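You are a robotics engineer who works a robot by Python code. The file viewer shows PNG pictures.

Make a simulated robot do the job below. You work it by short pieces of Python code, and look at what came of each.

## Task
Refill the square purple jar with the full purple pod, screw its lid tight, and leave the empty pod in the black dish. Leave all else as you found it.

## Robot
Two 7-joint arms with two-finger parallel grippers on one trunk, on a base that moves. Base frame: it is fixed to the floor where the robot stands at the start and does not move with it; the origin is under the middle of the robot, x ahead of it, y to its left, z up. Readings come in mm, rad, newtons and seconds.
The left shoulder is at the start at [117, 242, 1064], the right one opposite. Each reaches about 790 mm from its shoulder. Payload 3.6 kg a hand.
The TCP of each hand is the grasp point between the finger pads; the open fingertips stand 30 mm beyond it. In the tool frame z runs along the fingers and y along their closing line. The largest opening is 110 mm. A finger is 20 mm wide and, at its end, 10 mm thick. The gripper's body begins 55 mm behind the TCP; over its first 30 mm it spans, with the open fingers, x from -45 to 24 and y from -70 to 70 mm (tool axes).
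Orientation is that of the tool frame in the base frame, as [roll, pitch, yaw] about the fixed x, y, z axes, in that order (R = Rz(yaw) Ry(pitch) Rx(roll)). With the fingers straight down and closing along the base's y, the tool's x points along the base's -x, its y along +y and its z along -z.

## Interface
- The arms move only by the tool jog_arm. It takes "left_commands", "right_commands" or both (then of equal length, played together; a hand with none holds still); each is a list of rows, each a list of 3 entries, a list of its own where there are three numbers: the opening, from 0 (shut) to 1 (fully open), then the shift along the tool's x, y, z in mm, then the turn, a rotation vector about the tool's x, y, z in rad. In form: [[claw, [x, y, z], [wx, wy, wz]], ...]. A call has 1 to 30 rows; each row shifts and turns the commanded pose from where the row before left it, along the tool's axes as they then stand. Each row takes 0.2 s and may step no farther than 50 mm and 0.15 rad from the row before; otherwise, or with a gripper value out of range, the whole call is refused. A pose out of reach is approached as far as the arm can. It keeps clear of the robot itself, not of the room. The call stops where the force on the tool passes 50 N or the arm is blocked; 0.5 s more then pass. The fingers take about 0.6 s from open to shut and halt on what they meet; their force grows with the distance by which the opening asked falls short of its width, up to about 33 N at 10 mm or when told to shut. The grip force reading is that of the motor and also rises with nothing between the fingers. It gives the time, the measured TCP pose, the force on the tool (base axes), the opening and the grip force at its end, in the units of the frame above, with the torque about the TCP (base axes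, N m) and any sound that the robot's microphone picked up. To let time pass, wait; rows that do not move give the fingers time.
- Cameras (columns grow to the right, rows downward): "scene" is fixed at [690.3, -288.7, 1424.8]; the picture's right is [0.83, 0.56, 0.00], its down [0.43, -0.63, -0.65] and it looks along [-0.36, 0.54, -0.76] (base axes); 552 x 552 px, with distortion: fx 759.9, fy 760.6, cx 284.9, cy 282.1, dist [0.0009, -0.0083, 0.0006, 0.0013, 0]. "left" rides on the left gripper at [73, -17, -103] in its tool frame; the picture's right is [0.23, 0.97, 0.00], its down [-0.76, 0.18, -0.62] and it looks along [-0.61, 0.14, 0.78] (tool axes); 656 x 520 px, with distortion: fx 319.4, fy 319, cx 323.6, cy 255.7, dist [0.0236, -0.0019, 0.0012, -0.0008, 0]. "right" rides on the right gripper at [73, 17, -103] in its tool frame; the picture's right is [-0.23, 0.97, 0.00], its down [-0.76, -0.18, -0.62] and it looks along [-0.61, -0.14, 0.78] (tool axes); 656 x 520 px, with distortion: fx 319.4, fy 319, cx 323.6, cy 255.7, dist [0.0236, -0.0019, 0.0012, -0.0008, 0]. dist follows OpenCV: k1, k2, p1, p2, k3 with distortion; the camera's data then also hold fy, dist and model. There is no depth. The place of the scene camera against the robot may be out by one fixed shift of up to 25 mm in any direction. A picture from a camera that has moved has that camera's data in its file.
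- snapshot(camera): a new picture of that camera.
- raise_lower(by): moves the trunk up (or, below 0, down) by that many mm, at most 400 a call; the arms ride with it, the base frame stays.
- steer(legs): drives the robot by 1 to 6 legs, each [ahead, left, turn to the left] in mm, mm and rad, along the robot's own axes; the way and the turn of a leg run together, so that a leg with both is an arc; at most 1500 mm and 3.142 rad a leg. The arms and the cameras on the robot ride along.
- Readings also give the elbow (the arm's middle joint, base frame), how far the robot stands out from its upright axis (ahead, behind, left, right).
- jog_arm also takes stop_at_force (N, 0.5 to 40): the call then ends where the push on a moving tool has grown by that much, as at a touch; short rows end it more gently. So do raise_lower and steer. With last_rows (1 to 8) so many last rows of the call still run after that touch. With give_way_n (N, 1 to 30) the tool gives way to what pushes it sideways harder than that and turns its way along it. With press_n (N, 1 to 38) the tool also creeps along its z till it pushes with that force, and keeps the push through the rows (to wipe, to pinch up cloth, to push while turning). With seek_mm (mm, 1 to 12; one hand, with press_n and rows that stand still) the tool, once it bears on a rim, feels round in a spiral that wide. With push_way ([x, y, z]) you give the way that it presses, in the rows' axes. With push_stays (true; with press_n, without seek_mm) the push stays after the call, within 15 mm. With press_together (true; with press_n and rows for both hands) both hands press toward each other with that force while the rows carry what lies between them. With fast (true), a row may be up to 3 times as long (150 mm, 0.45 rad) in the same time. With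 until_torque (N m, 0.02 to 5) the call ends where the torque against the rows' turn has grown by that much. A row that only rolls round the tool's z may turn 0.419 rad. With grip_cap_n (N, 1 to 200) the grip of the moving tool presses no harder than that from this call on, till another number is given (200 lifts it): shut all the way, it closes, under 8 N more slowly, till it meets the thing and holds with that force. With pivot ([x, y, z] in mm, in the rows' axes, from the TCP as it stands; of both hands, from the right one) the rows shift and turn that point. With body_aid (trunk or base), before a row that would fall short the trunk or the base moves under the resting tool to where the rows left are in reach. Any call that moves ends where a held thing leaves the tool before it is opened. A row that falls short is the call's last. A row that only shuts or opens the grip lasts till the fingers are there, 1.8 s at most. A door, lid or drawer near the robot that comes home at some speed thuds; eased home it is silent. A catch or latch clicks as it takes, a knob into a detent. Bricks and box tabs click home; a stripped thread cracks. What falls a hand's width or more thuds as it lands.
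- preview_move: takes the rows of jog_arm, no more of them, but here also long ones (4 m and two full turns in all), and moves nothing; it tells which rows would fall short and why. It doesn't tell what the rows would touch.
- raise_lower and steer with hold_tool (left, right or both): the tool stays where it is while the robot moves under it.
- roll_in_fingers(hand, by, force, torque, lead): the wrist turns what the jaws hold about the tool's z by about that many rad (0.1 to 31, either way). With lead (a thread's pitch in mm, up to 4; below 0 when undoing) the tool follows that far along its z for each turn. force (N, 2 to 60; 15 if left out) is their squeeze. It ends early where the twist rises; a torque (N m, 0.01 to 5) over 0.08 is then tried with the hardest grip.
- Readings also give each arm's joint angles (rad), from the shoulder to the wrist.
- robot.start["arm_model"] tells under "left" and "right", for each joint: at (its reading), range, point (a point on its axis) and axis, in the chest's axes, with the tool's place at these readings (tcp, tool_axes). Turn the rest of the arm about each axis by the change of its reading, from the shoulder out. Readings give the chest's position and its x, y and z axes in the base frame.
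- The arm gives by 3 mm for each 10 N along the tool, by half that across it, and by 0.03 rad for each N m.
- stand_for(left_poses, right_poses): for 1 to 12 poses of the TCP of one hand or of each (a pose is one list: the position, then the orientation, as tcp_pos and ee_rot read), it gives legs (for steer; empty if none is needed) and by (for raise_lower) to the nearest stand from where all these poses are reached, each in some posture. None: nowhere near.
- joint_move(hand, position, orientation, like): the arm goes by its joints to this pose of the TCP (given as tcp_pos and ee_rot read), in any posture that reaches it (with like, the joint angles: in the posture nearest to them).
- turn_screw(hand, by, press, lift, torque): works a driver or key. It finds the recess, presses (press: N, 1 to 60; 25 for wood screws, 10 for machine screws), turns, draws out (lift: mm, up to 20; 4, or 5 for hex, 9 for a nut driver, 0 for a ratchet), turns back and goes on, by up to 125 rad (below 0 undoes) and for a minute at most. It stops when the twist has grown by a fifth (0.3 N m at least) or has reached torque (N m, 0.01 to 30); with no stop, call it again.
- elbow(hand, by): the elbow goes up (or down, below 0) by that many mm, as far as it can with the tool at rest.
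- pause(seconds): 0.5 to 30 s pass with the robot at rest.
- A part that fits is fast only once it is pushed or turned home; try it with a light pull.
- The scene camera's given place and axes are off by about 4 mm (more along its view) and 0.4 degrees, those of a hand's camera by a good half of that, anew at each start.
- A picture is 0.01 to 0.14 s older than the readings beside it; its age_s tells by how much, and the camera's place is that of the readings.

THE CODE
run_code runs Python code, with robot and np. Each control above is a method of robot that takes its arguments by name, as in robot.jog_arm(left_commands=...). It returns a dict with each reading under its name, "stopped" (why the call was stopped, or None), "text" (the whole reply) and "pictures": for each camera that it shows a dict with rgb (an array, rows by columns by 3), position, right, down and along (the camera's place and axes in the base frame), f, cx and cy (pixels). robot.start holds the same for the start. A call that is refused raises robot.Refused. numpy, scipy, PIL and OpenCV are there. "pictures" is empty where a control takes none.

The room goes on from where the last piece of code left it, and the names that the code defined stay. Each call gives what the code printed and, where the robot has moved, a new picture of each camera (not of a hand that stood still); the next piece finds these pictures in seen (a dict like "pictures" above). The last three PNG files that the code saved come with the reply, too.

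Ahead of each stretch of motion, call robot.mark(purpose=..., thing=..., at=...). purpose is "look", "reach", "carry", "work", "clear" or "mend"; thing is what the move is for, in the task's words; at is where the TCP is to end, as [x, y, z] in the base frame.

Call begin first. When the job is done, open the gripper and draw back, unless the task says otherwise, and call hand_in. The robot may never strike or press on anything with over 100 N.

Request:
begin()

```text
The code runs in /workdir/runs/start0.
time: 0.0
left_tcp_pos: [421.4, 213.5, 975.2]
left_ee_rot: [-3.14, 0.0, -3.14]
left_wrist_force: [-0.9, 0.4, -0.8]
left_moment: [0.02, 0.0, -0.01]
left_grip_width: 110.0
left_grip_force: 0.1
left_joint angles: [2.112, 0.949, -1.499, 2.213, 2.59, -2.107, 2.012]
left_elbow: [313.9, 478.7, 1118.7]
right_tcp_pos: [479.7, -130.2, 1050.5]
right_ee_rot: [-3.141, -0.003, -3.141]
right_wrist_force: [0.0, -0.4, -0.6]
right_moment: [-0.01, 0.02, 0.02]
right_grip_width: 110.1
right_grip_force: 0.2
right_joint angles: [2.442, 0.574, -1.747, 1.805, -1.702, 1.972, -2.592]
right_elbow: [350.8, -386.4, 1214.0]
trunk travel left (down, up): [-182.0, 581.0]
robot x, y, heading: [-2.0, 0.8, 0.003]
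stands out: [536.0, 270.0, 542.0, 453.0]
chest position: [99.0, 1.2, 1067.8]
chest axes: [[0.9619, 0.0, -0.2733], [0.0, 1.0, -0.0001], [0.2733, 0.0001, 0.9619]]
at 0 s; pictures: scene, right, left
```

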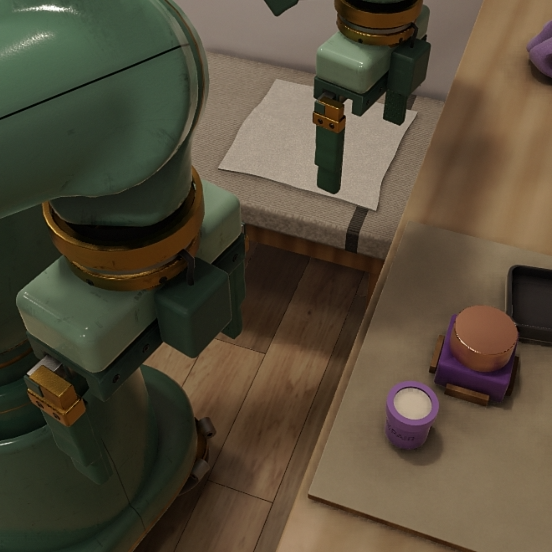

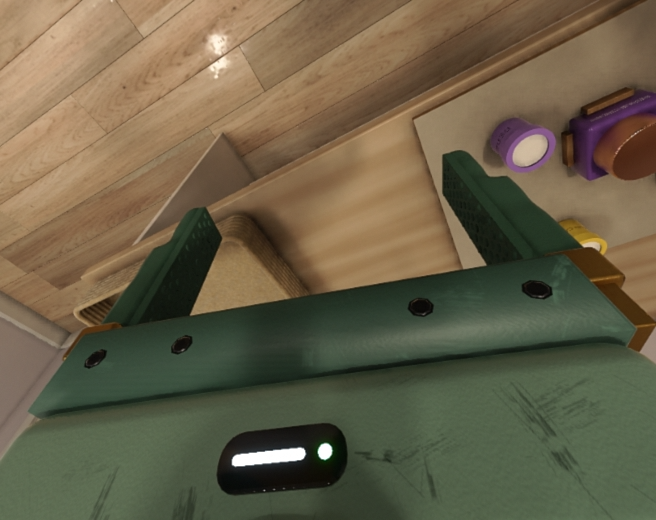

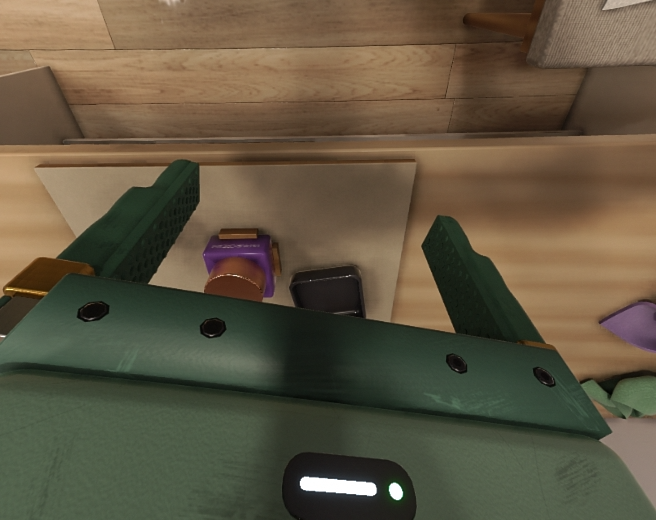

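```python
from PIL import Image
import cv2
S=robot.start
print(S.keys())
for k,p in S['pictures'].items():
    print(k,{a:(b if a!='rgb' else b.shape) for a,b in p.items()})
print(S['arm_model'])
def crop(p,box,name,s=4):
    im=Image.fromarray(np.asarray(p['rgb']).astype(np.uint8)).crop(box)
    im=im.resize((im.width*s,im.height*s),Image.BICUBIC); im.save(name)
P0=S['pictures']
crop(P0['scene'],(352,250,552,470),'a.png',5)
crop(P0['right'],(456,60,656,280),'b.png',5)
crop(P0['left'],(180,200,400,340),'c.png',5)
```

```text
dict_keys(['stopped', 'text', 'time', 'left_tcp_pos', 'left_ee_rot', 'left_wrist_force', 'left_moment', 'left_grip_width', 'left_grip_force', 'left_joint angles', 'left_elbow', 'right_tcp_pos', 'right_ee_rot', 'right_wrist_force', 'right_moment', 'right_grip_width', 'right_grip_force', 'right_joint angles', 'right_elbow', 'trunk travel left (down, up)', 'robot x, y, heading', 'stands out', 'chest position', 'chest axes', 'pictures', 'arm_model'])
scene {'position': array([ 690.3, -288.7, 1424.8]), 'right': array([0.8301, 0.5575, 0.    ]), 'down': array([ 0.4261, -0.6344, -0.645 ]), 'along': array([-0.3596,  0.5355, -0.7642]), 'f': 759.9, 'cx': 284.9, 'cy': 282.1, 'fy': 760.6, 'dist': array([ 0.0009, -0.0083,  0.0006,  0.0013,  0.    ]), 'model': 'radial', 'age_s': 0.019, 'rgb': (552, 552, 3)}
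right {'position': array([ 407.4, -111.2, 1154.5]), 'right': array([ 2.266e-01,  9.740e-01, -5.000e-04]), 'down': array([ 0.762 , -0.1768,  0.6229]), 'along': array([ 0.6067, -0.1416, -0.7823]), 'f': 319.4, 'cx': 323.6, 'cy': 255.7, 'fy': 319.0, 'dist': array([ 0.0236, -0.0019,  0.0012, -0.0008,  0.    ]), 'model': 'radial', 'age_s': 0.026, 'rgb': (520, 656, 3)}
left {'position': array([ 346.5,  196.7, 1078.8]), 'right': array([-2.288e-01,  9.735e-01,  4.000e-04]), 'down': array([0.7617, 0.1787, 0.6228]), 'along': array([ 0.6062,  0.1429, -0.7823]), 'f': 319.4, 'cx': 323.6, 'cy': 255.7, 'fy': 319.0, 'dist': array([ 0.0236, -0.0019,  0.0012, -0.0008,  0.    ]), 'model': 'radial', 'age_s': 0.048, 'rgb': (520, 656, 3)}
{'left': {'at': [2.11185, 0.94963, -1.49976, 2.21378, 2.5892, -2.10731, 2.01236], 'range': [[-1.15192, 2.96706], [-0.40143, 2.56563], [-2.56563, 2.56563], [0.03491, 2.51327], [-2.86234, 2.86234], [-2.86234, 2.86234], [-3.00197, 3.00197]], 'point': [[19.2, 173.6, 0.1], [19.2, 241.7, 0.1], [65.9, 317.8, 28.2], [194.0, 478.4, 107.7], [238.2, 399.5, 141.8], [282.8, 213.0, 181.7], [297.9, 213.0, 128.8]], 'axis': [[0.0, -1.0, -0.0001], [-0.5155, -0.0001, 0.8569], [-0.4987, -0.8132, -0.3001], [0.5637, -0.0412, -0.825], [-0.228, 0.9522, -0.2034], [-0.8903, 0.3691, 0.2668], [-0.2735, 0.0001, 0.9619]], 'slides': [False, False, False, False, False, False, False], 'tcp': [334.8, 213.0, -1.1], 'tool_axes': [[-0.9619, -0.0012, -0.2735], [-0.0011, 1.0, -0.0004], [0.2735, -0.0001, -0.9619]]}, 'right': {'at': [2.44119, 0.57439, -1.74655, 1.80415, -1.701, 1.97135, -2.59216], 'range': [[-1.15192, 2.96706], [-0.40143, 2.56563], [-2.56563, 2.56563], [0.03491, 2.51327], [-2.86234, 2.86234], [-2.86234, 2.86234], [-3.00197, 3.00197]], 'point': [[19.2, -173.7, 0.1], [19.2, -241.8, 0.1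], [69.9, -292.6, 60.2], [201.9, -387.2, 209.1], [251.8, -311.3, 242.3], [318.4, -129.2, 269.7], [333.4, -129.3, 216.8]], 'axis': [[0.0, -1.0, -0.0001], [0.765, 0.0, -0.644], [0.5407, -0.5434, 0.6422], [-0.6921, 0.1467, 0.7068], [0.3402, 0.9298, 0.1402], [-0.2986, 0.7383, -0.6048], [0.2729, -0.0002, -0.9621]], 'slides': [False, False, False, False, False, False, False], 'tcp': [370.3, -129.3, 86.9], 'tool_axes': [[-0.962, -0.0002, -0.2729], [-0.0001, 1.0, -0.0003], [0.2729, -0.0002, -0.9621]]}}
at 0 s; pictures: a.png, b.png, c.png
```

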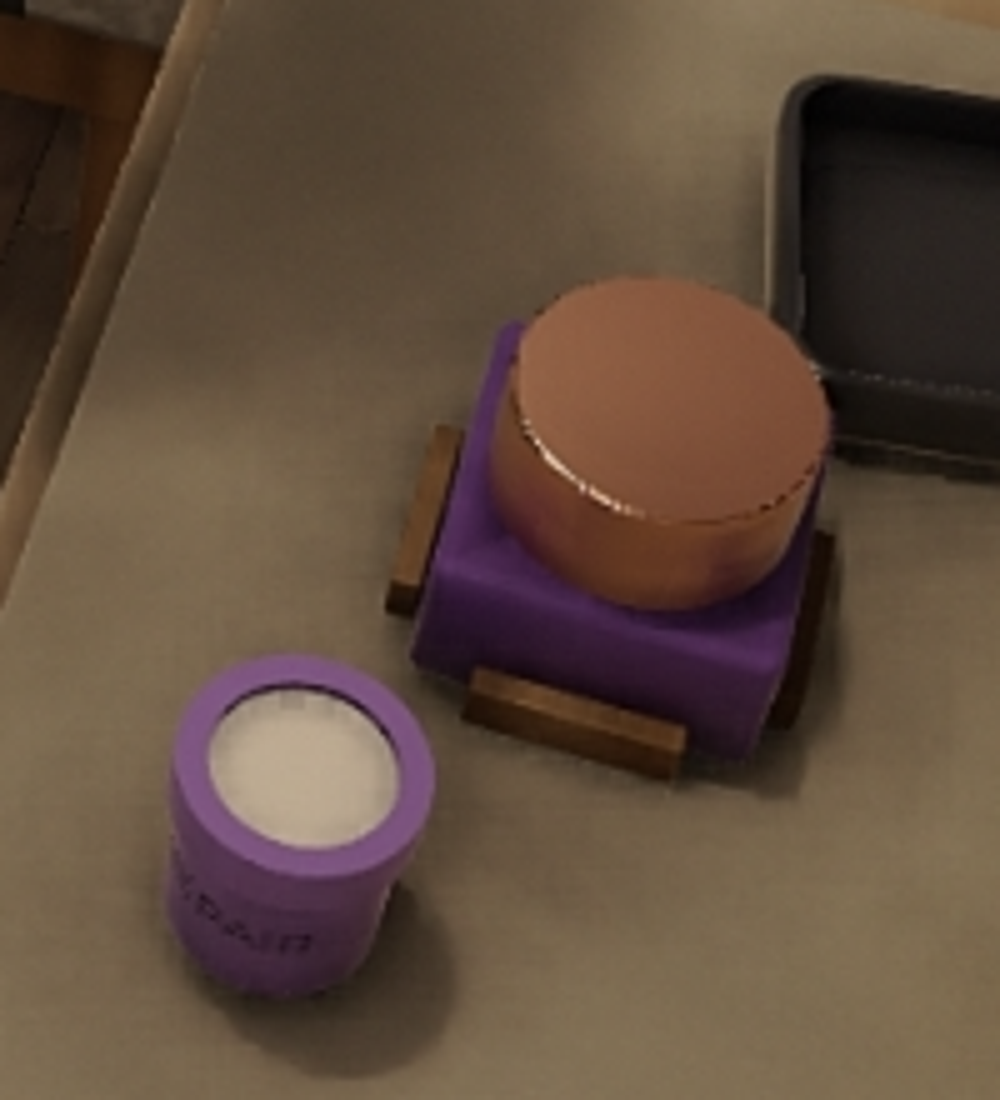

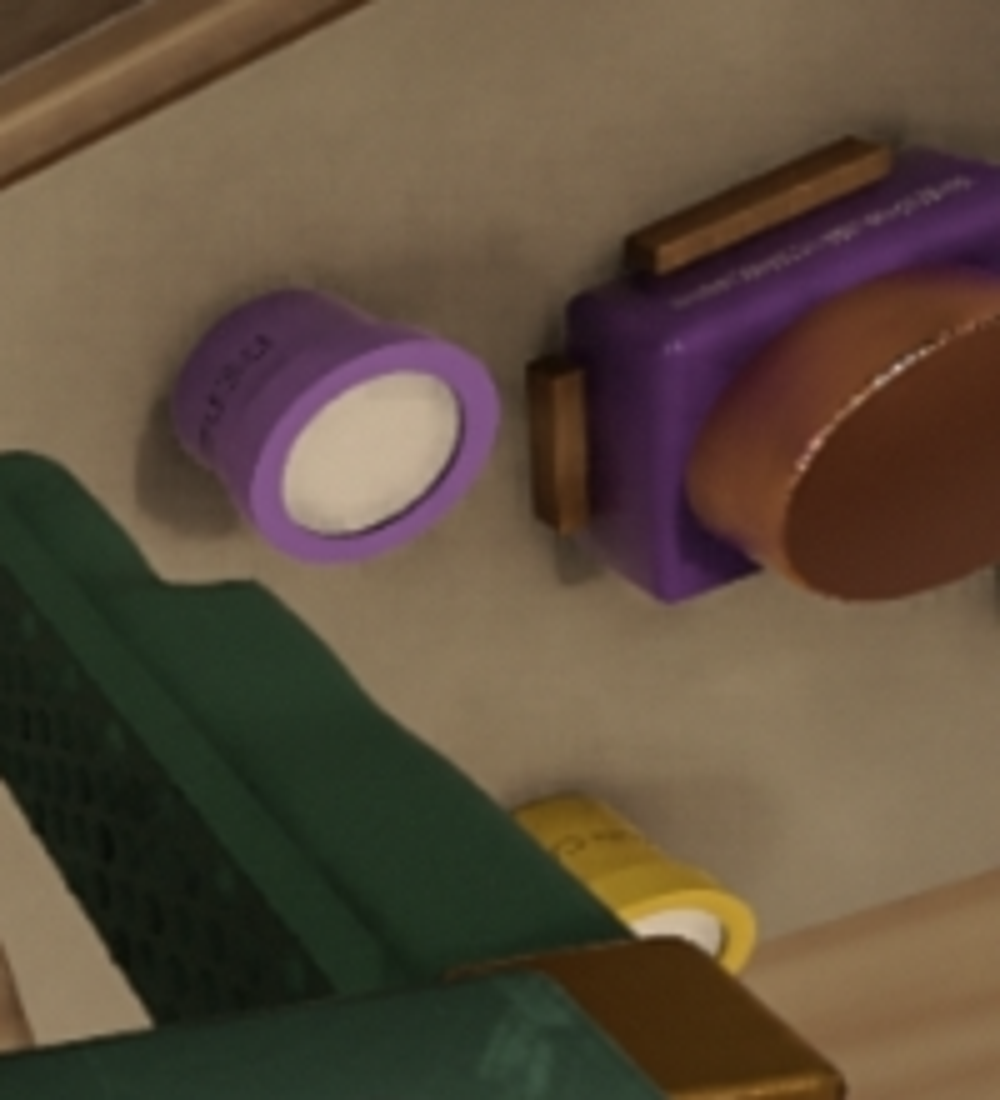

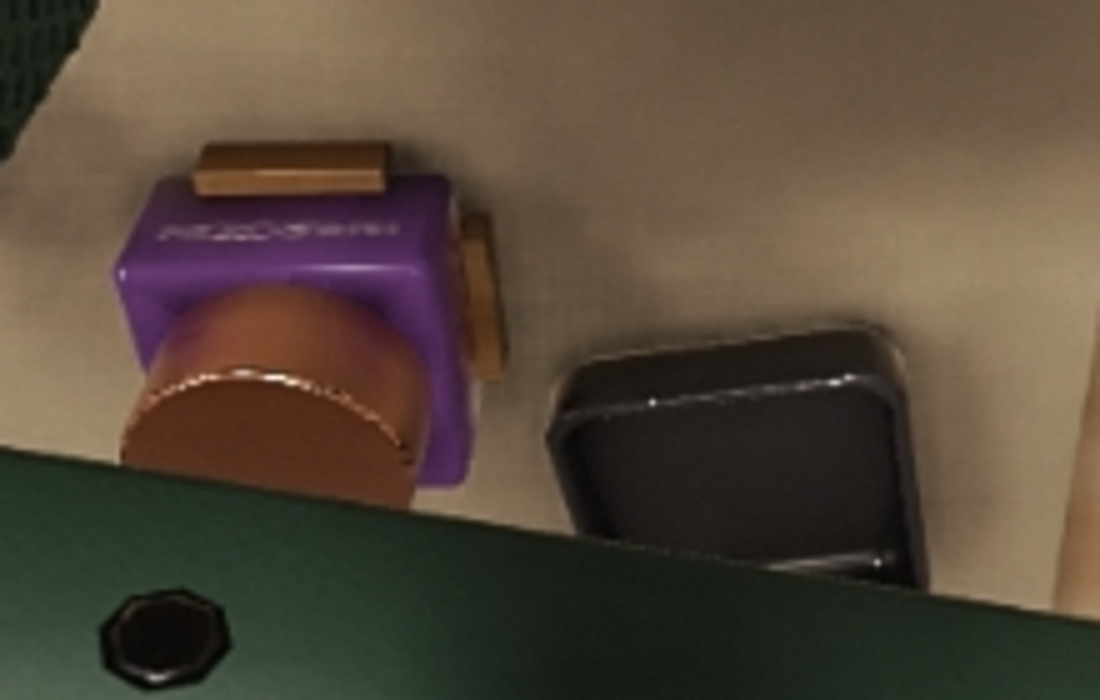

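```python
from scipy.spatial.transform import Rotation as Rot
from scipy.optimize import least_squares
def K(p): return np.array([[p['f'],0,p['cx']],[0,p.get('fy',p['f']),p['cy']],[0,0,1.]])
def Rc(p): return np.array([p['right'],p['down'],p['along']],float)
def ray(p,uv):
    n=cv2.undistortPoints(np.array([[uv]],float),K(p),np.array(p['dist'],float))[0,0]
    d=Rc(p).T@np.array([n[0],n[1],1.]); return np.array(p['position'],float),d/np.linalg.norm(d)
def proj(p,X):
    X=np.atleast_2d(np.array(X,float)); c=(X-p['position'])@Rc(p).T
    return cv2.projectPoints(c,np.zeros(3),np.zeros(3),K(p),np.array(p['dist'],float))[0][:,0]
def tri(obs):
    A=np.zeros((3,3));b=np.zeros(3);rs=[ray(p,uv) for p,uv in obs]
    for o,d in rs:
        M=np.eye(3)-np.outer(d,d);A+=M;b+=M@o
    X=np.linalg.solve(A,b)
    return X.round(1),[round(float(np.linalg.norm(np.cross(X-o,d))),1) for o,d in rs]
def onz(p,uv,z):
    o,d=ray(p,uv); return (o+d*(z-o[2])/d[2]).round(1)
def c2(box,s,x,y): return (box[0]+(x+.5)/s-.5, box[1]+(y+.5)/s-.5)
A=lambda x,y:(P0['scene'],c2((352,250),5,x,y))
B=lambda x,y:(P0['right'],c2((456,60),5,x,y))
C=lambda x,y:(P0['left'],c2((180,200),5,x,y))
print('pod top',tri([A(303,765),B(373,450)]))
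print('jar top corner near-right',tri([A(440,570),B(672,348),C(122,272)]))
print('jar top corner far-right',tri([A(775,662),B(672,597)]))
print('jar top corner near-left',tri([A(510,325),C(425,270)]))
print('stop near, right top outer',tri([A(390,583),B(637,245),C(197,168)]))
print('stop near, left top outer',tri([A(438,427),B(870,148),C(386,169)]))
print('mat near right',tri([(P0['scene'],(308,495)),(P0['right'],(414,119)),(P0['left'],(35,167))]))
print('mat near left',tri([(P0['scene'],(407,222)),(P0['left'],(416,161))]))
print('dish near-left',tri([A(800,80),C(890,378)]))
```

```text
pod top (array([582. ,  80.4, 812.3]), [3.8, 3.8])
jar top corner near-right (array([577.1, 128.8, 816.9]), [9.3, 6.4, 6.0])
jar top corner far-right (array([644.6, 163.5, 795.2]), [3.0, 3.0])
jar top corner near-left (array([566.4, 188.7, 817.9]), [6.9, 6.9])
stop near, right top outer (array([565.9, 136.8, 790.7]), [10.2, 7.3, 5.5])
stop near, left top outer (array([556.9, 176.8, 790.6]), [10.0, 7.3, 5.6])
mat near right (array([535.7, -37.2, 781.3]), [8.8, 5.2, 5.6])
mat near left (array([450.4, 319.5, 774.3]), [6.8, 6.8])
dish near-left (array([587.2, 298.6, 800.6]), [6.3, 6.3])
at 0 s; pictures: none, as the robot has not moved
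```

```python
obs={'pod':[A(303,765),B(373,450)],
'jnr':[A(440,570),B(672,348),C(122,272)],
'jfr':[A(775,662),B(672,597)],
'jnl':[A(510,325),C(425,270)],
's1':[A(390,583),B(655,255),C(197,168)],
's2':[A(438,427),B(875,150),C(386,169)],
'm1':[(P0['scene'],(308,495)),(P0['right'],(414,119)),(P0['left'],(35,167))],
'm2':[(P0['scene'],(407,222)),(P0['left'],(416,161))],
'dnl':[A(800,80),C(890,378)]}
for k in ['jnr','s1','s2','m1']: print(k,tri(obs[k][1:]))
def shifted(p,s):
    q=dict(p);q['position']=np.array(p['position'])+s;return q
def res(s):
    r=[]
    for k,o in obs.items():
        oo=[(shifted(p,s) if p is P0['scene'] else p,uv) for p,uv in o]
        rs=[ray(p,uv) for p,uv in oo]
        Am=sum(np.eye(3)-np.outer(d,d) for _,d in rs);b=sum((np.eye(3)-np.outer(d,d))@o_ for o_,d in rs)
        X=np.linalg.solve(Am,b)
        for o_,d in rs:r+=list(np.cross(X-o_,d))
    return np.array(r)
f=least_squares(res,np.zeros(3),loss='soft_l1');print(f.x,np.abs(f.fun).max())
sh=f.x
for k,o in obs.items(): print(k,tri([(shifted(p,sh) if p is P0['scene'] else p,uv) for p,uv in o]))
crop(P0['scene'],(0,0,552,552),'a.png',2)
crop(P0['right'],(0,0,656,520),'b.png',2)
crop(P0['left'],(0,0,656,520),'c.png',2)
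```

```text
jnr (array([568.4, 124.6, 823.2]), [1.3, 1.3])
s1 (array([558.4, 133. , 798.5]), [0.7, 0.7])
s2 (array([549.2, 171.3, 797. ]), [1.9, 1.9])
m1 (array([529. , -38. , 787.6]), [0.8, 0.8])
[-17.89287026   0.90862836 -11.08267741] 1.5925280752565243
pod (array([569.9,  64.9, 834.1]), [0.7, 0.7])
jnr (array([569. , 124.7, 822.5]), [0.4, 1.5, 1.2])
jfr (array([629. , 143.4, 817.6]), [0.4, 0.4])
jnl (array([555.3, 184.1, 823.1]), [0.4, 0.4])
s1 (array([558.5, 133. , 798.5]), [0.1, 0.7, 0.6])
s2 (array([549.2, 171.6, 797.5]), [0.9, 2.3, 1.6])
m1 (array([529.4, -38.4, 786.8]), [0.5, 0.9, 0.9])
m2 (array([442.6, 310. , 782.7]), [0.4, 0.4])
dnl (array([574.5, 289.9, 808.4]), [0.4, 0.4])
at 0 s; pictures: a.png, b.png, c.png
```

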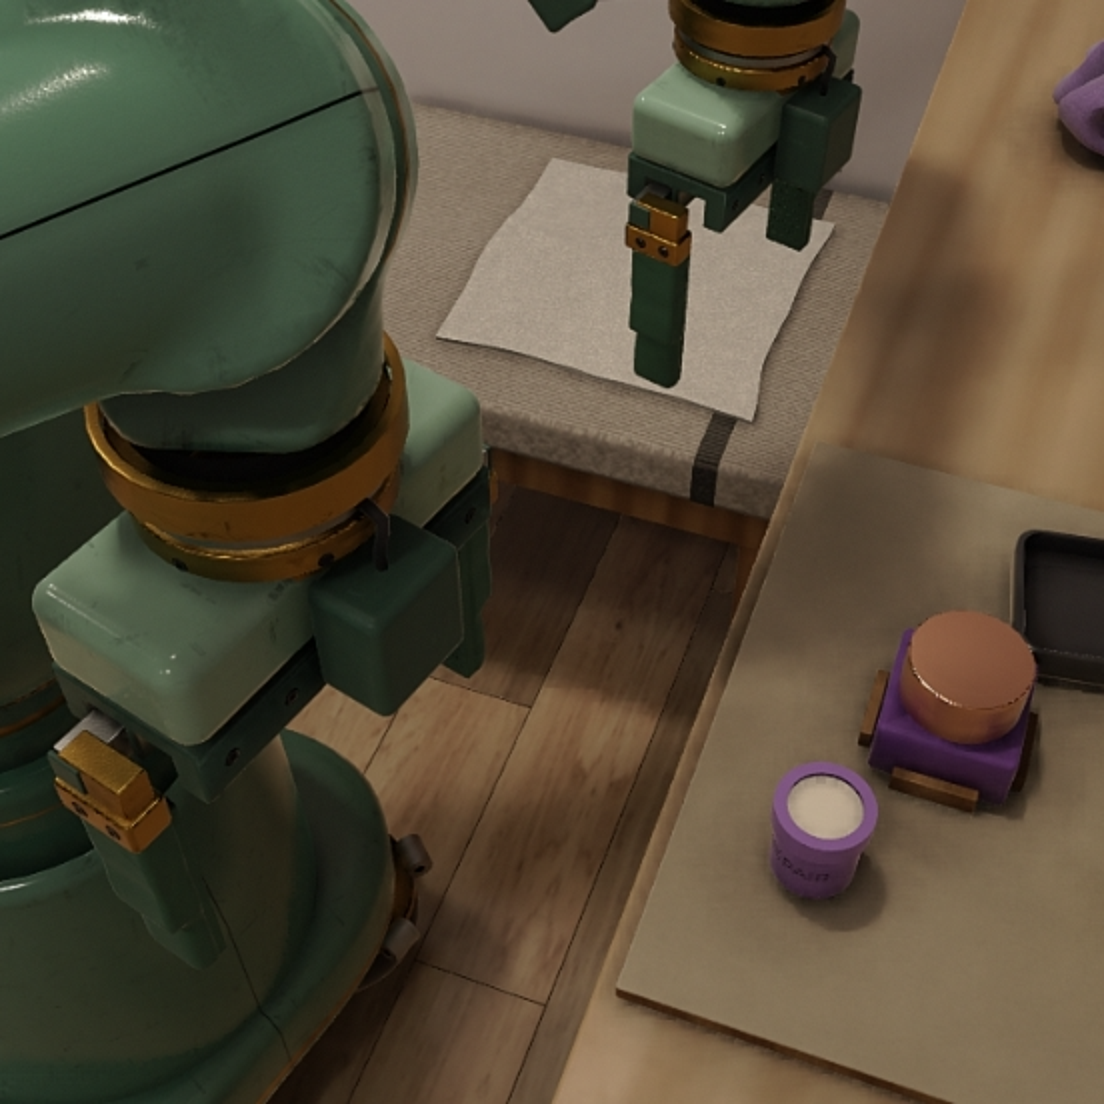

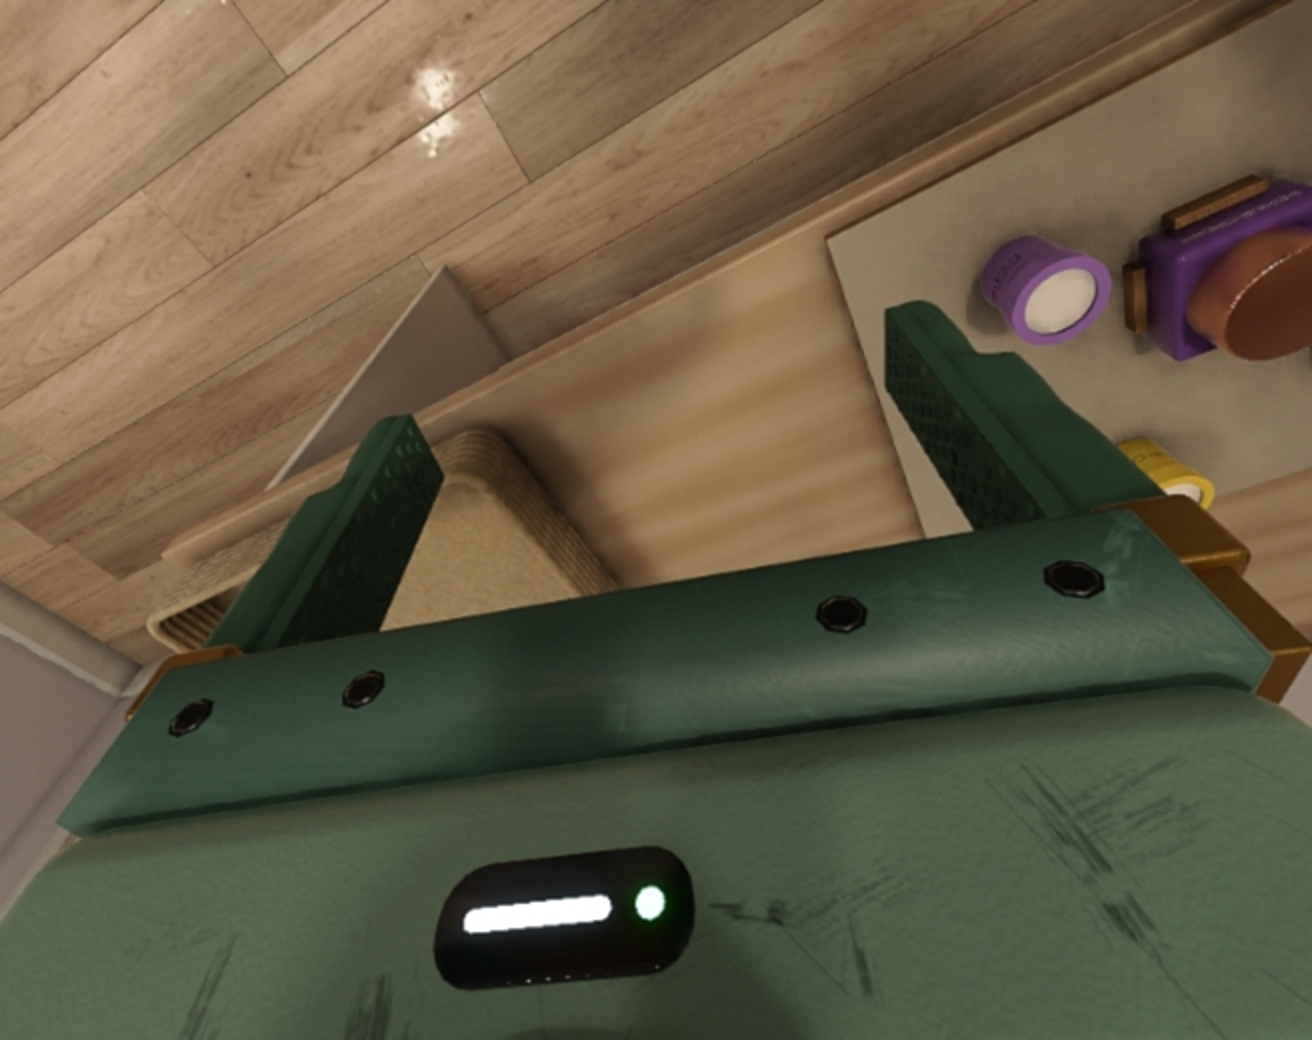

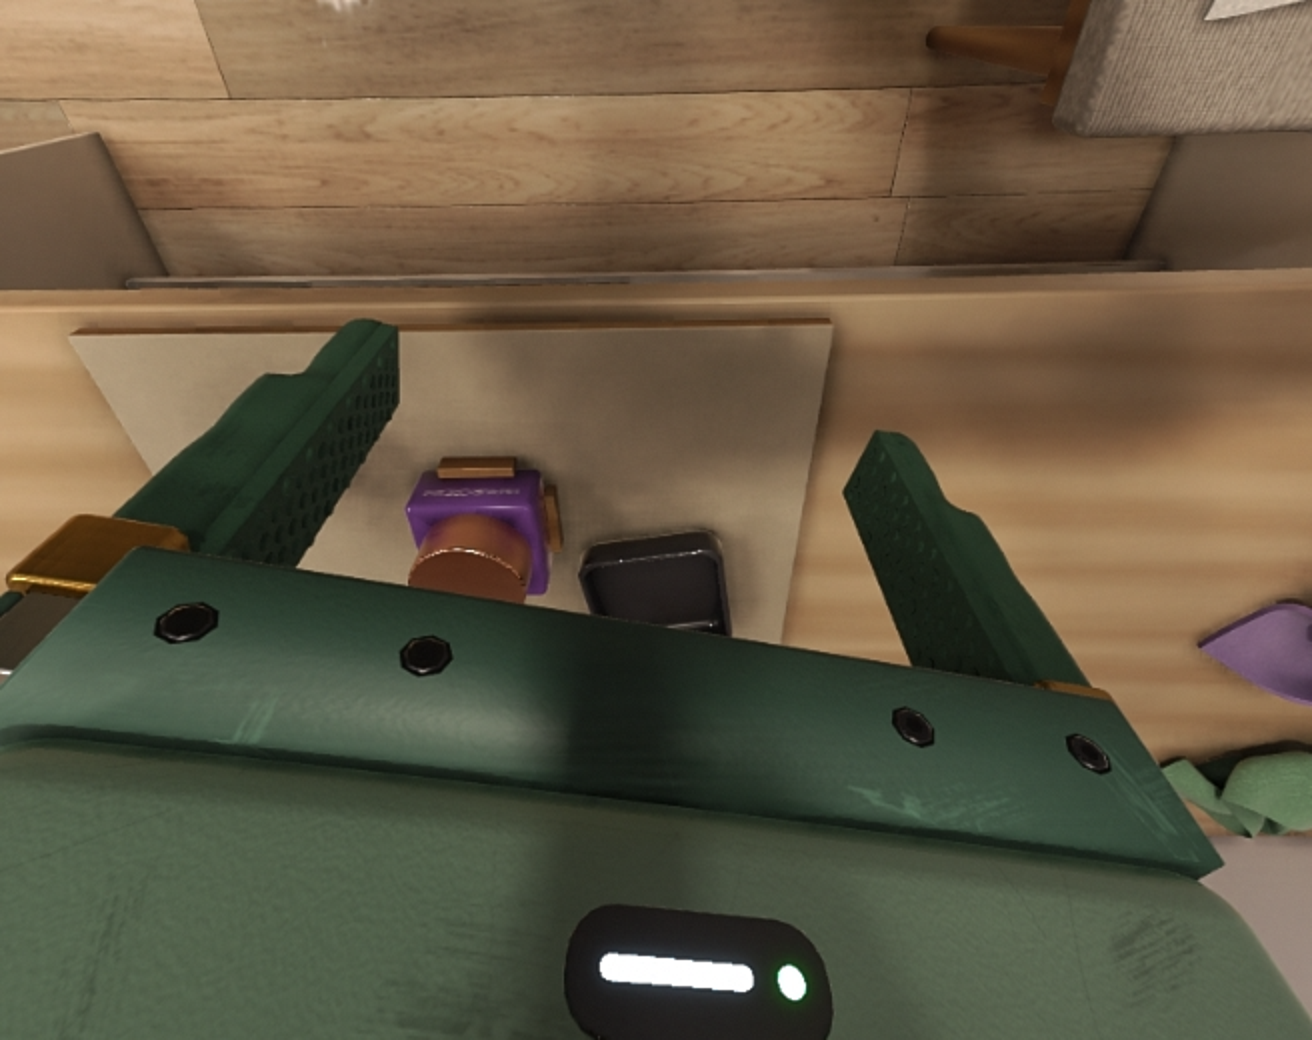

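```python
SC=shifted(P0['scene'],sh)
A=lambda x,y:(SC,c2((352,250),5,x,y))
def fitc(ob,x0,fixz=None):
    def r(x):
        z=x[2] if fixz is None else fixz
        t=np.linspace(0,2*np.pi,1441)
        cir=np.c_[x[0]+x[3]*np.cos(t),x[1]+x[3]*np.sin(t),np.full_like(t,z)]
        out=[]
        for p,uv in ob:
            o,d=ray(p,uv);X=o+d*(z-o[2])/d[2]
            out.append(np.hypot(X[0]-x[0],X[1]-x[1])-x[3])
        return out
    f=least_squares(r,x0);return f.x.round(1),np.abs(f.fun).max().round(2)
lt=[A(*q) for q in [(517,385),(545,310),(640,275),(750,303),(830,420),(790,490),(680,521),(590,492),(535,440)]]+[B(*q) for q in [(783,540),(805,460),(890,377),(990,318),(820,592),(870,601),(950,585)]]+[C(*q) for q in [(125,440),(165,400),(245,374),(330,395),(400,445),(415,490)]]
print('lid top',fitc(lt,[590,160,850,28]))
lb=[A(*q) for q in [(492,470),(530,555),(600,597),(670,608),(750,585)]]+[B(*q) for q in [(690,480),(730,390),(820,308),(920,270)]]+[C(*q) for q in [(300,287),(200,315),(400,335),(428,400)]]
print('lid bot',fitc(lb,[590,160,825,28]))
pt=[A(*q) for q in [(173,760),(205,685),(295,654),(390,685),(435,770),(400,850),(315,875),(220,845)]]+[B(*q) for q in [(250,495),(290,400),(410,338),(480,362),(499,415),(450,505),(330,564),(270,543)]]
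print('pod top',fitc(pt,[570,65,834,20]))
pi=[A(*q) for q in [(208,760),(235,703),(300,682),(370,708),(401,770),(375,828),(310,848),(240,822)]]+[B(*q) for q in [(282,485),(320,410),(410,369),(455,385),(465,420),(425,490),(340,535),(295,520)]]
print('pod inner',fitc(pi,[570,65,834,20]))
pb=[A(*q) for q in [(168,910),(200,968),(275,994),(340,975),(375,935)]]+[B(*q) for q in [(175,410),(205,335),(290,289),(195,455)]]
print('pod bottom',fitc(pb,[570,65,790,20]))
for n,o in [('dish nr',C(555,430)),('dish nl',C(890,378)),('dish nl',A(800,80)),('dish nr',A(790,370)),('dish r',A(1000,392)),('dish l',C(925,590))]:print(n,onz(*o,808))
print('dish far floor',onz(*C(850,550),789))
print('yellow',onz(*B(680,930),834),onz(*B(575,845),786))
for uv in [(552,552),(480,552),(552,250)]: print(uv,onz(SC,uv,785))
print('mat far',onz(P0['right'],(630,243),785), onz(P0['right'],(460,268),785))
```

```text
lid top (array([591.5, 162.3, 850.9,  27.9]), np.float64(2.82))
lid bot (array([592. , 162. , 823. ,  27.4]), np.float64(2.39))
pod top (array([570. ,  64. , 836.1,  22.8]), np.float64(1.64))
pod inner (array([570.1,  64.4, 835.3,  16.8]), np.float64(1.99))
pod bottom (array([570.2,  63.8, 789.7,  19.6]), np.float64(0.71))
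dish nr [608.7 218.8 808. ]
dish nl [575.2 290.4 808. ]
dish nl [574.3 289.9 808. ]
dish nr [603.3 216.6 808. ]
dish r [640.  234.7 808. ]
dish l [643.  320.4 808. ]
dish far floor [653.  304.6 789. ]
yellow [714.8 156.6 834. ] [723.  161.5 786. ]
(552, 552) [724.7  32.8 785. ]
(480, 552) [ 6.75e+02 -6.00e-01  7.85e+02]
(552, 250) [598.9 358.9 785. ]
mat far [768.7 247.5 785. ] [764.   18.5 785. ]
at 0 s; pictures: none, as the robot has not moved
```

```python
def Rdown(yaw): # yaw=0: closing along base y, tool x along -x
    return Rot.from_euler('z',yaw)*Rot.from_euler('xyz',[np.pi,0,np.pi])
def pose(p,yaw): return list(map(float,p))+list(map(float,Rdown(yaw).as_euler('xyz')))
for yaw in [0,0.8,1.57,-1.0]:
    print(yaw,robot.stand_for(right_poses=[pose([592,162,862],yaw),pose([592,162,930],yaw)]))
print(robot.stand_for(left_poses=[pose([592,162,862],0),pose([625,270,850],0),pose([570,64,850],0)]))
print(robot.stand_for(left_poses=[pose([592,162,862],0),pose([625,270,850],0),pose([570,64,850],0)],right_poses=[pose([592,162,862],0),pose([592,162,930],0),pose([592,162,930],1)]))
```

```text
0 {'stopped': None, 'text': 'legs: [[75.0, 150.0, 0.0]]\nby: 0.0', 'legs': [[75.0, 150.0, 0.0]], 'by': 0.0, 'pictures': {}}
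0.8 {'stopped': None, 'text': 'legs: [[75.0, 150.0, 0.0]]\nby: 0.0', 'legs': [[75.0, 150.0, 0.0]], 'by': 0.0, 'pictures': {}}
1.57 {'stopped': None, 'text': 'legs: [[75.0, 150.0, 0.0]]\nby: 0.0', 'legs': [[75.0, 150.0, 0.0]], 'by': 0.0, 'pictures': {}}
-1.0 {'stopped': None, 'text': 'legs: [[75.0, 150.0, 0.0]]\nby: 0.0', 'legs': [[75.0, 150.0, 0.0]], 'by': 0.0, 'pictures': {}}
{'stopped': None, 'text': 'legs: []\nby: -100.0', 'legs': [], 'by': -100.0, 'pictures': {}}
{'stopped': None, 'text': 'legs: [[150.0, 75.0, 0.0]]\nby: 0.0', 'legs': [[150.0, 75.0, 0.0]], 'by': 0.0, 'pictures': {}}
at 0 s; pictures: scene
```

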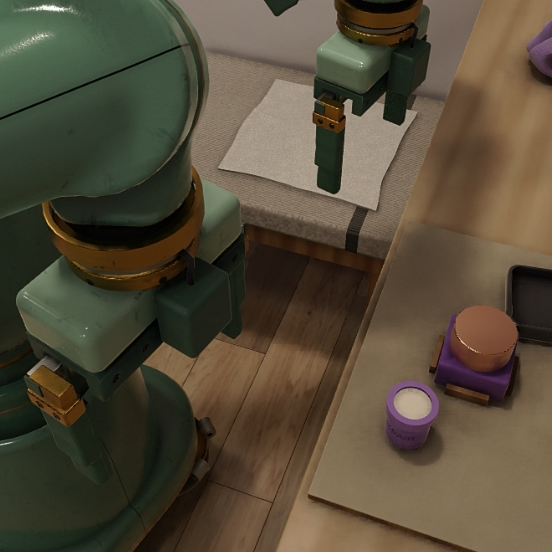

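```python
print('bench leg',onz(P0['left'],(465,20),0))
print('table panel R',onz(P0['left'],(48,67),0),onz(P0['right'],(222,134),0))
print('table panel L',onz(P0['left'],(588,68),0),onz(P0['left'],(565,128),0))
print('base',onz(SC,(215,430),40),onz(SC,(190,490),20))
print('table edge',onz(SC,(275,552),780),onz(SC,(483,0),780),onz(P0['left'],(650,136),780),onz(P0['left'],(5,146),780))
print('purple thing',onz(SC,(535,60),790), 'basket',onz(P0['right'],(240,215),800))
AM=S['arm_model']
def fk(h,q):
    m=AM[h];R=np.eye(3);t=np.zeros(3);pts=[]
    for i in range(7):
        a=np.array(m['axis'][i]);p=np.array(m['point'][i]);pts.append(R@p+t)
        Ri=Rot.from_rotvec(a/np.linalg.norm(a)*(q[i]-m['at'][i])).as_matrix()
        t=t+R@(p-Ri@p);R=R@Ri
    return R@np.array(m['tcp'])+t,R@np.array(m['tool_axes']).T,pts
Cx=np.array(S['chest axes']).T;Cp=np.array(S['chest position'])
for h in ['left','right']:
    p,R,pts=fk(h,S[h+'_joint angles']);print(Cx@p+Cp,(Cx@R).round(2),[(Cx@x+Cp).round() for x in pts])
```

```text
bench leg [303.1 579.    0. ]
table panel R [ 683.7 -540.3    0. ] [ 685.8 -544.6    0. ]
table panel L [327.  981.6   0. ] [ 487.1 1034.3    0. ]
base [127.1 269.4  40. ] [158.3 145.6  20. ]
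table edge [532.4 -94.3 780. ] [308.4 818.1 780. ] [375.  507.3 780. ] [518.7 -63.7 780. ]
purple thing [443.7 691.4 790. ] basket [ 592.7 -264.8  800. ]
[420.8147303  213.91228781 975.52248004] [[-1. -0.  0.]
 [-0.  1. -0.]
 [-0. -0. -1.]] [array([ 117.,  175., 1063.]), array([ 117.,  243., 1063.]), array([ 170.,  319., 1077.]), array([ 315.,  479., 1118.]), array([ 367.,  401., 1139.]), array([ 421.,  214., 1166.]), array([ 421.,  214., 1111.])]
[ 478.81057166 -128.15381542 1050.22418931] [[-1. -0.  0.]
 [-0.  1. -0.]
 [-0. -0. -1.]] [array([ 117., -172., 1063.]), array([ 117., -241., 1063.]), array([ 183., -291., 1107.]), array([ 350., -386., 1214.]), array([ 407., -310., 1232.]), array([ 479., -128., 1240.]), array([ 479., -128., 1185.])]
at 0 s; pictures: none, as the robot has not moved
```

```python
robot.mark(purpose="reach",thing="lid of the square purple jar",at=[592,162,858])
r=robot.steer(legs=[[115,25,0.2]]);print(r['text'])
```

```text
time: 2.5
left_tcp_pos: [480.9, 329.2, 974.9]
left_ee_rot: [-3.141, -0.003, -2.938]
left_wrist_force: [0.2, 0.4, 0.1]
left_moment: [-0.03, 0.0, 0.0]
left_grip_width: 110.0
left_grip_force: 0.1
left_joint angles: [2.112, 0.949, -1.501, 2.213, 2.588, -2.107, 2.011]
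left_elbow: [323.6, 565.1, 1120.1]
right_tcp_pos: [606.7, 5.0, 1049.7]
right_ee_rot: [-3.141, -0.001, -2.938]
right_wrist_force: [0.0, -0.4, 0.2]
right_moment: [-0.01, 0.03, 0.0]
right_grip_width: 110.1
right_grip_force: 0.1
right_joint angles: [2.442, 0.574, -1.747, 1.803, -1.702, 1.972, -2.594]
right_elbow: [531.1, -273.4, 1217.4]
trunk travel left (down, up): [-182.0, 581.0]
robot x, y, heading: [110.2, 37.3, 0.204]
stands out: [537.0, 297.0, 542.0, 452.0]
chest position: [206.8, 55.9, 1068.7]
chest axes: [[0.9424, 0.1926, -0.2735], [-0.2003, 0.9797, -0.0002], [0.2679, 0.055, 0.9619]]
at 2 s; pictures: scene, right, left
```

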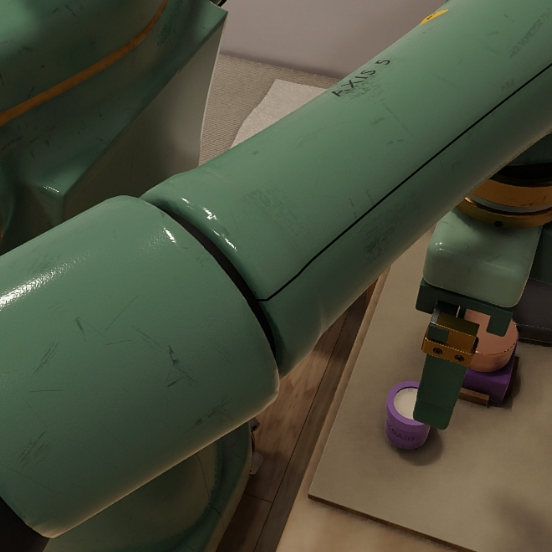

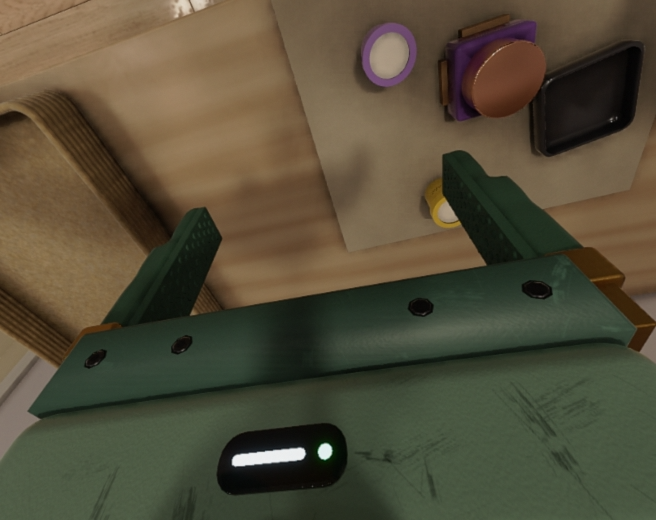

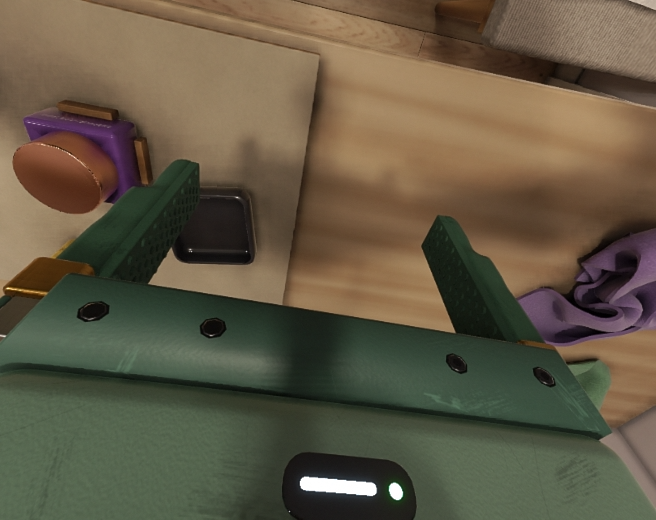

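```python
P1=dict(seen)
from PIL import ImageDraw
def circ(c,rad,n=90):
    t=np.linspace(0,2*np.pi,n);return np.c_[c[0]+rad*np.cos(t),c[1]+rad*np.sin(t),np.full(n,c[2])]
def over(p,box,name,curves=(),s=4):
    im=Image.fromarray(np.asarray(p['rgb']).astype(np.uint8)).crop(box)
    im=im.resize((im.width*s,im.height*s),Image.BICUBIC);d=ImageDraw.Draw(im)
    for cv in curves:
        for u,v in proj(p,cv):
            x=(u-box[0]+.5)*s-.5;y=(v-box[1]+.5)*s-.5
            d.ellipse([x-1,y-1,x+1,y+1],fill=(0,255,0))
    im.save(name)
cs=[circ([591.5,162.3,851],27.9),circ([591.5,162.3,824],27.9),circ([570,64,836],22.8)]
over(P1['right'],(350,0,656,240),'a.png',cs,4)
over(P1['left'],(0,80,280,280),'b.png',cs,4)
print(P1['right']['position'],P1['left']['position'])
```

```text
[ 532.7    7.8 1154.2] [ 411.4  295.7 1077.8]
at 2 s; pictures: a.png, b.png
```

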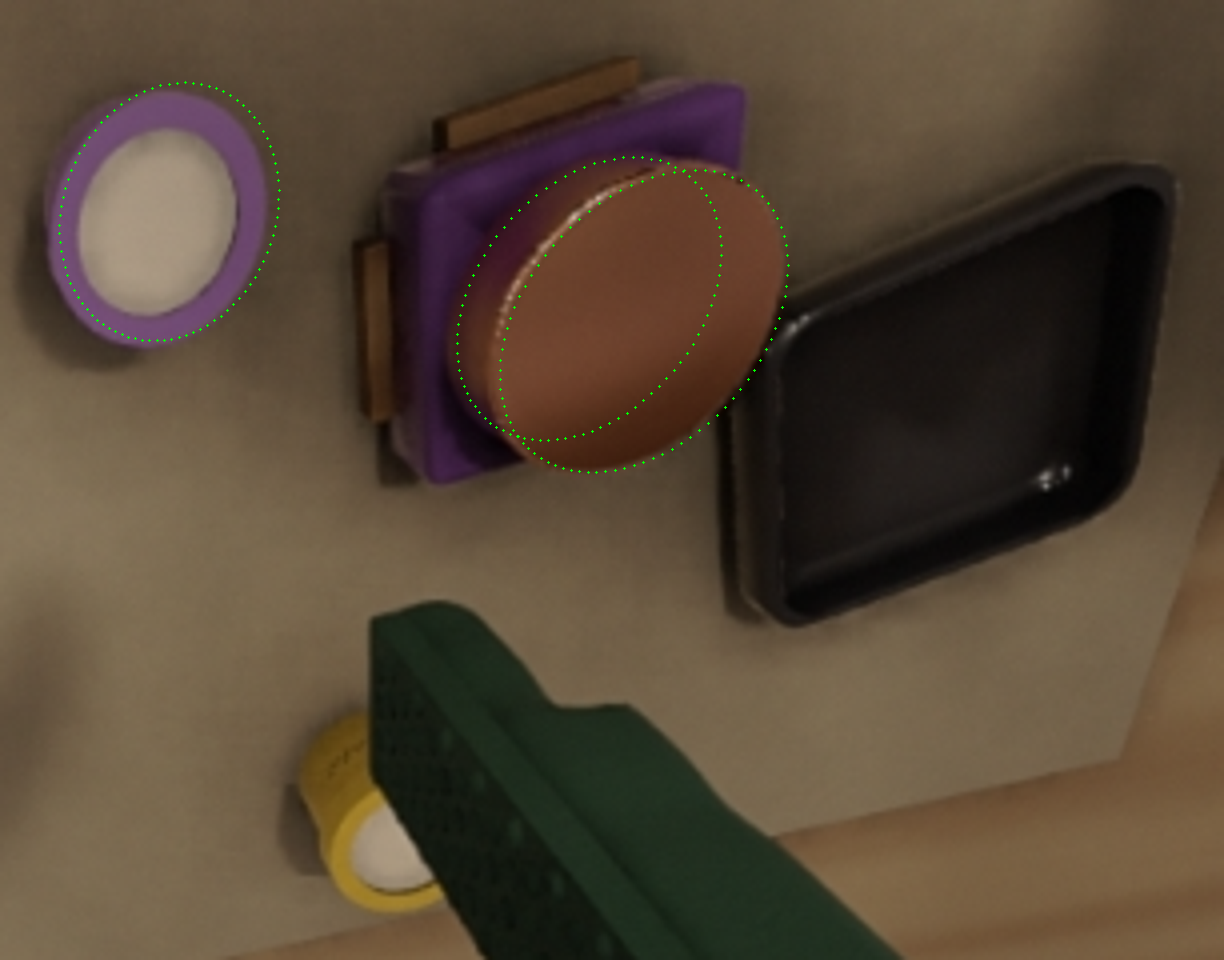

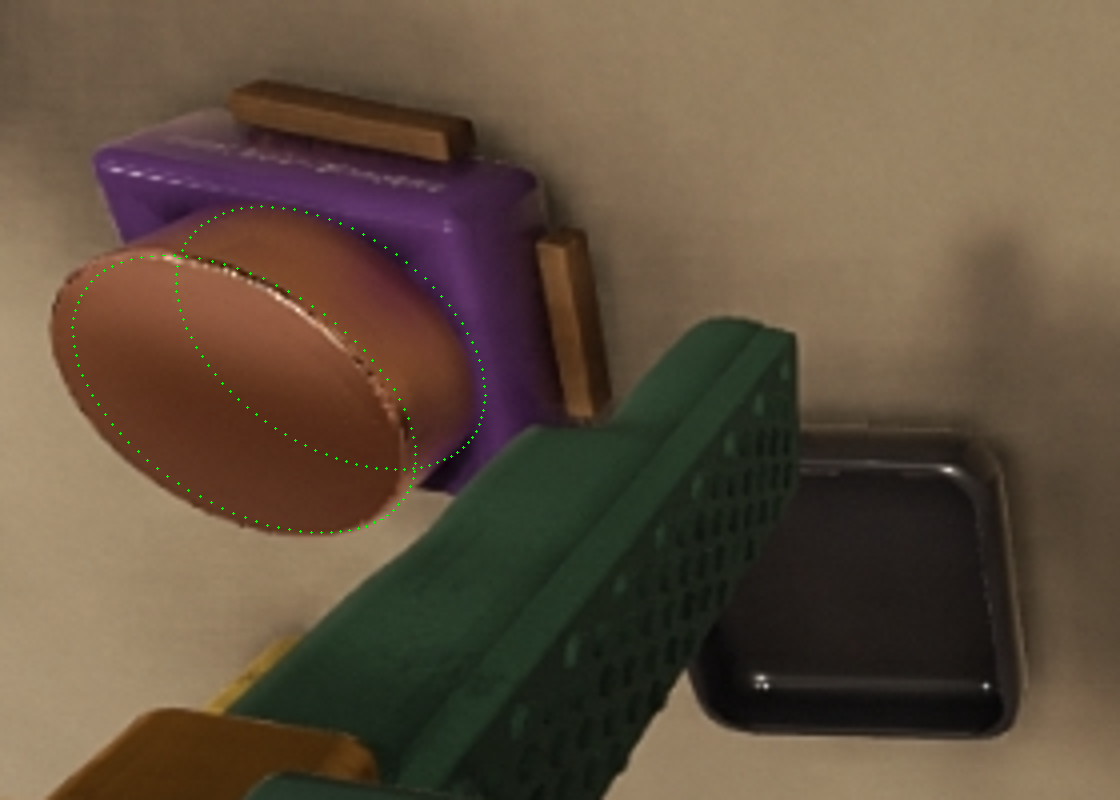

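```python
B1=lambda x,y:(P1['right'],c2((350,0),4,x,y))
C1=lambda x,y:(P1['left'],c2((0,80),4,x,y))
lt1=[B1(*q) for q in [(490,370),(510,290),(570,212),(690,158),(760,188),(787,270),(740,390),(660,455),(580,472),(515,440)]]+[C1(*q) for q in [(51,320),(80,268),(140,248),(250,280),(350,355),(412,440),(395,508),(315,536),(190,503),(90,415)]]
print('lid',fitc(lt1,[590,160,850,28]),fitc(lt1+lt,[590,160,850,28]))
pt1=[B1(*q) for q in [(48,235),(80,140),(165,90),(240,122),(267,200),(235,295),(140,348),(75,315)]]
print('pod',fitc(pt1,[570,65,834,20],836),fitc(pt1+pt[8:],[570,65,834,20]))
for q in [(770,310),(1165,165),(1130,500),(790,625)]:print(onz(*B1(*q),808))
print(tri([B1(1160,180),C1(975,470)]),tri([B1(1115,510),C1(1005,728)]),tri([B1(790,622),C1(715,722)]))

def cur(r,h): return np.array(r[h+'_tcp_pos'],float),Rot.from_euler('xyz',r[h+'_ee_rot'])
def yaw_of(R):
    y=R.as_matrix()[:,1];return float(np.arctan2(-y[0],y[1]))
def rows_from(p0,R0,poses,claws):
    rows=[]
    for (p,R),c in zip(poses,claws):
        d=R0.inv().apply(np.array(p)-p0);w=(R0.inv()*R).as_rotvec()
        rows.append([float(c),[float(x) for x in d],[float(x) for x in w]]);p0=np.array(p,float);R0=R
    return rows
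def ik(r,h,p,R,q0):
    Cx=np.array(r['chest axes']).T;Cp=np.array(r['chest position'])
    def f(q):
        pp,RR,_=fk(h,q)
        return np.r_[Cx@pp+Cp-p,300*(Rot.from_matrix(Cx@RR)*R.inv()).as_rotvec(),0.5*(q[:6]-q0[:6])]
    s=least_squares(f,q0);pts=fk(h,s.x)[2]
    return s.x,np.abs(s.fun[:6]).max(),[(Cx@x+Cp).round() for x in pts]
q,e,pts=ik(r,'right',np.array([591,161,858]),Rdown(0.2),np.array(r['right_joint angles']));print(q.round(2),e,pts)
for P in [(591,161,865),(625,272,860),(570,62,855)]:
    q,e,pts=ik(r,'left',np.array(P),Rdown(0.2),np.array(r['left_joint angles']));print(q.round(2),e,pts[3])
```

```text
lid (array([591. , 160.6, 852.4,  28.6]), np.float64(1.69)) (array([591.1, 161.2, 852.2,  28.3]), np.float64(2.73))
pod (array([571.1,  61.5, 833.9,  22.9]), np.float64(0.18)) (array([570.4,  62.2, 836.2,  22.8]), np.float64(1.14))
[596.4 213.  808. ]
[571.2 287.7 808. ]
[643.4 321.4 808. ]
[673.7 249.3 808. ]
(array([573.6, 287.7, 808.3]), [0.3, 0.3]) (array([644.8, 316.7, 810.4]), [0.2, 0.2]) (array([671.3, 245.9, 813.2]), [0.6, 0.6])
[ 2.01  0.11 -1.82  1.58 -1.88  1.6  -2.19] 0.0005596740314501858 [array([ 260., -111., 1064.]), array([ 273., -177., 1064.]), array([ 365., -169., 1079.]), array([ 579., -122., 1108.]), array([ 602.,  -29., 1092.]), array([ 591.,  161., 1048.]), array([591., 161., 993.])]
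[ 1.81  0.3  -1.56  1.72  2.16 -1.92  2.04] 0.000792821292861845 [ 464.  421. 1054.]
[ 1.81  0.53 -1.57  1.65  2.15 -1.9   1.73] 0.000914631188607018 [ 428.  484. 1054.]
[ 1.8   0.03 -1.58  1.61  2.13 -1.9   2.19] 0.0011061593331049835 [ 487.  339. 1049.]
at 2 s; pictures: none, as the robot has not moved
```

```python
def fingerpts(r,h,w=None):
    p,R=cur(r,h);w=r[h+'_grip_width'] if w is None else w
    out=[]
    for sy in (-1,1):
        for sx in (-1,1):
            out+= [p+R.apply([10*sx,sy*w/2,z]) for z in np.arange(-30,31,5)]
        out+=[p+R.apply([x,sy*w/2,30]) for x in np.arange(-10,11,2.5)]
    return np.array(out)
over(P1['right'],(130,180,260,320),'a.png',[fingerpts(r,'right')],7)
over(P1['right'],(410,130,540,270),'b.png',[fingerpts(r,'right')],7)
def ease(n,a=0.25):
    t=np.linspace(0,1,n+1)[1:];v=1/(1-a)
    return np.where(t<a,v*t*t/(2*a),np.where(t>1-a,1-v*(1-t)**2/(2*a),v*(t-a/2)))
def bez(ps,s):
    ps=[np.array(p,float) for p in ps]
    while len(ps)>1: ps=[a*(1-s)+b*s for a,b in zip(ps,ps[1:])]
    return ps[0]
def path(r,h,ctrl,dyaw,n,c0,c1,a=0.25,start=None):
    p0,R0=cur(r,h) if start is None else start
    y0=yaw_of(R0);tilt=(R0*Rdown(y0).inv()).as_rotvec()
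    ss=ease(n,a)
    poses=[(bez([p0]+list(ctrl),s),Rot.from_rotvec(tilt*(1-s))*Rdown(y0+dyaw*s)) for s in ss]
    rows=rows_from(p0,R0,poses,[c0+(c1-c0)*s for s in ss])
    print('max step',max(np.linalg.norm(x[1]) for x in rows).round(1),max(np.linalg.norm(x[2]) for x in rows).round(3))
    return rows
rows=path(r,'right',[(597,110,990),(591,161,900)],-4.8,18,1,0.72,a=0.2)
print(robot.preview_move(right_commands=rows+[[0.7,[0,0,41],[0,0,0]]]+[[0.5,[0,0,0],[0,0,-0.7]]]*8)['text'])
```

```text
max step 16.1 0.333
every row is in reach
at 2 s; pictures: scene, a.png, b.png
```

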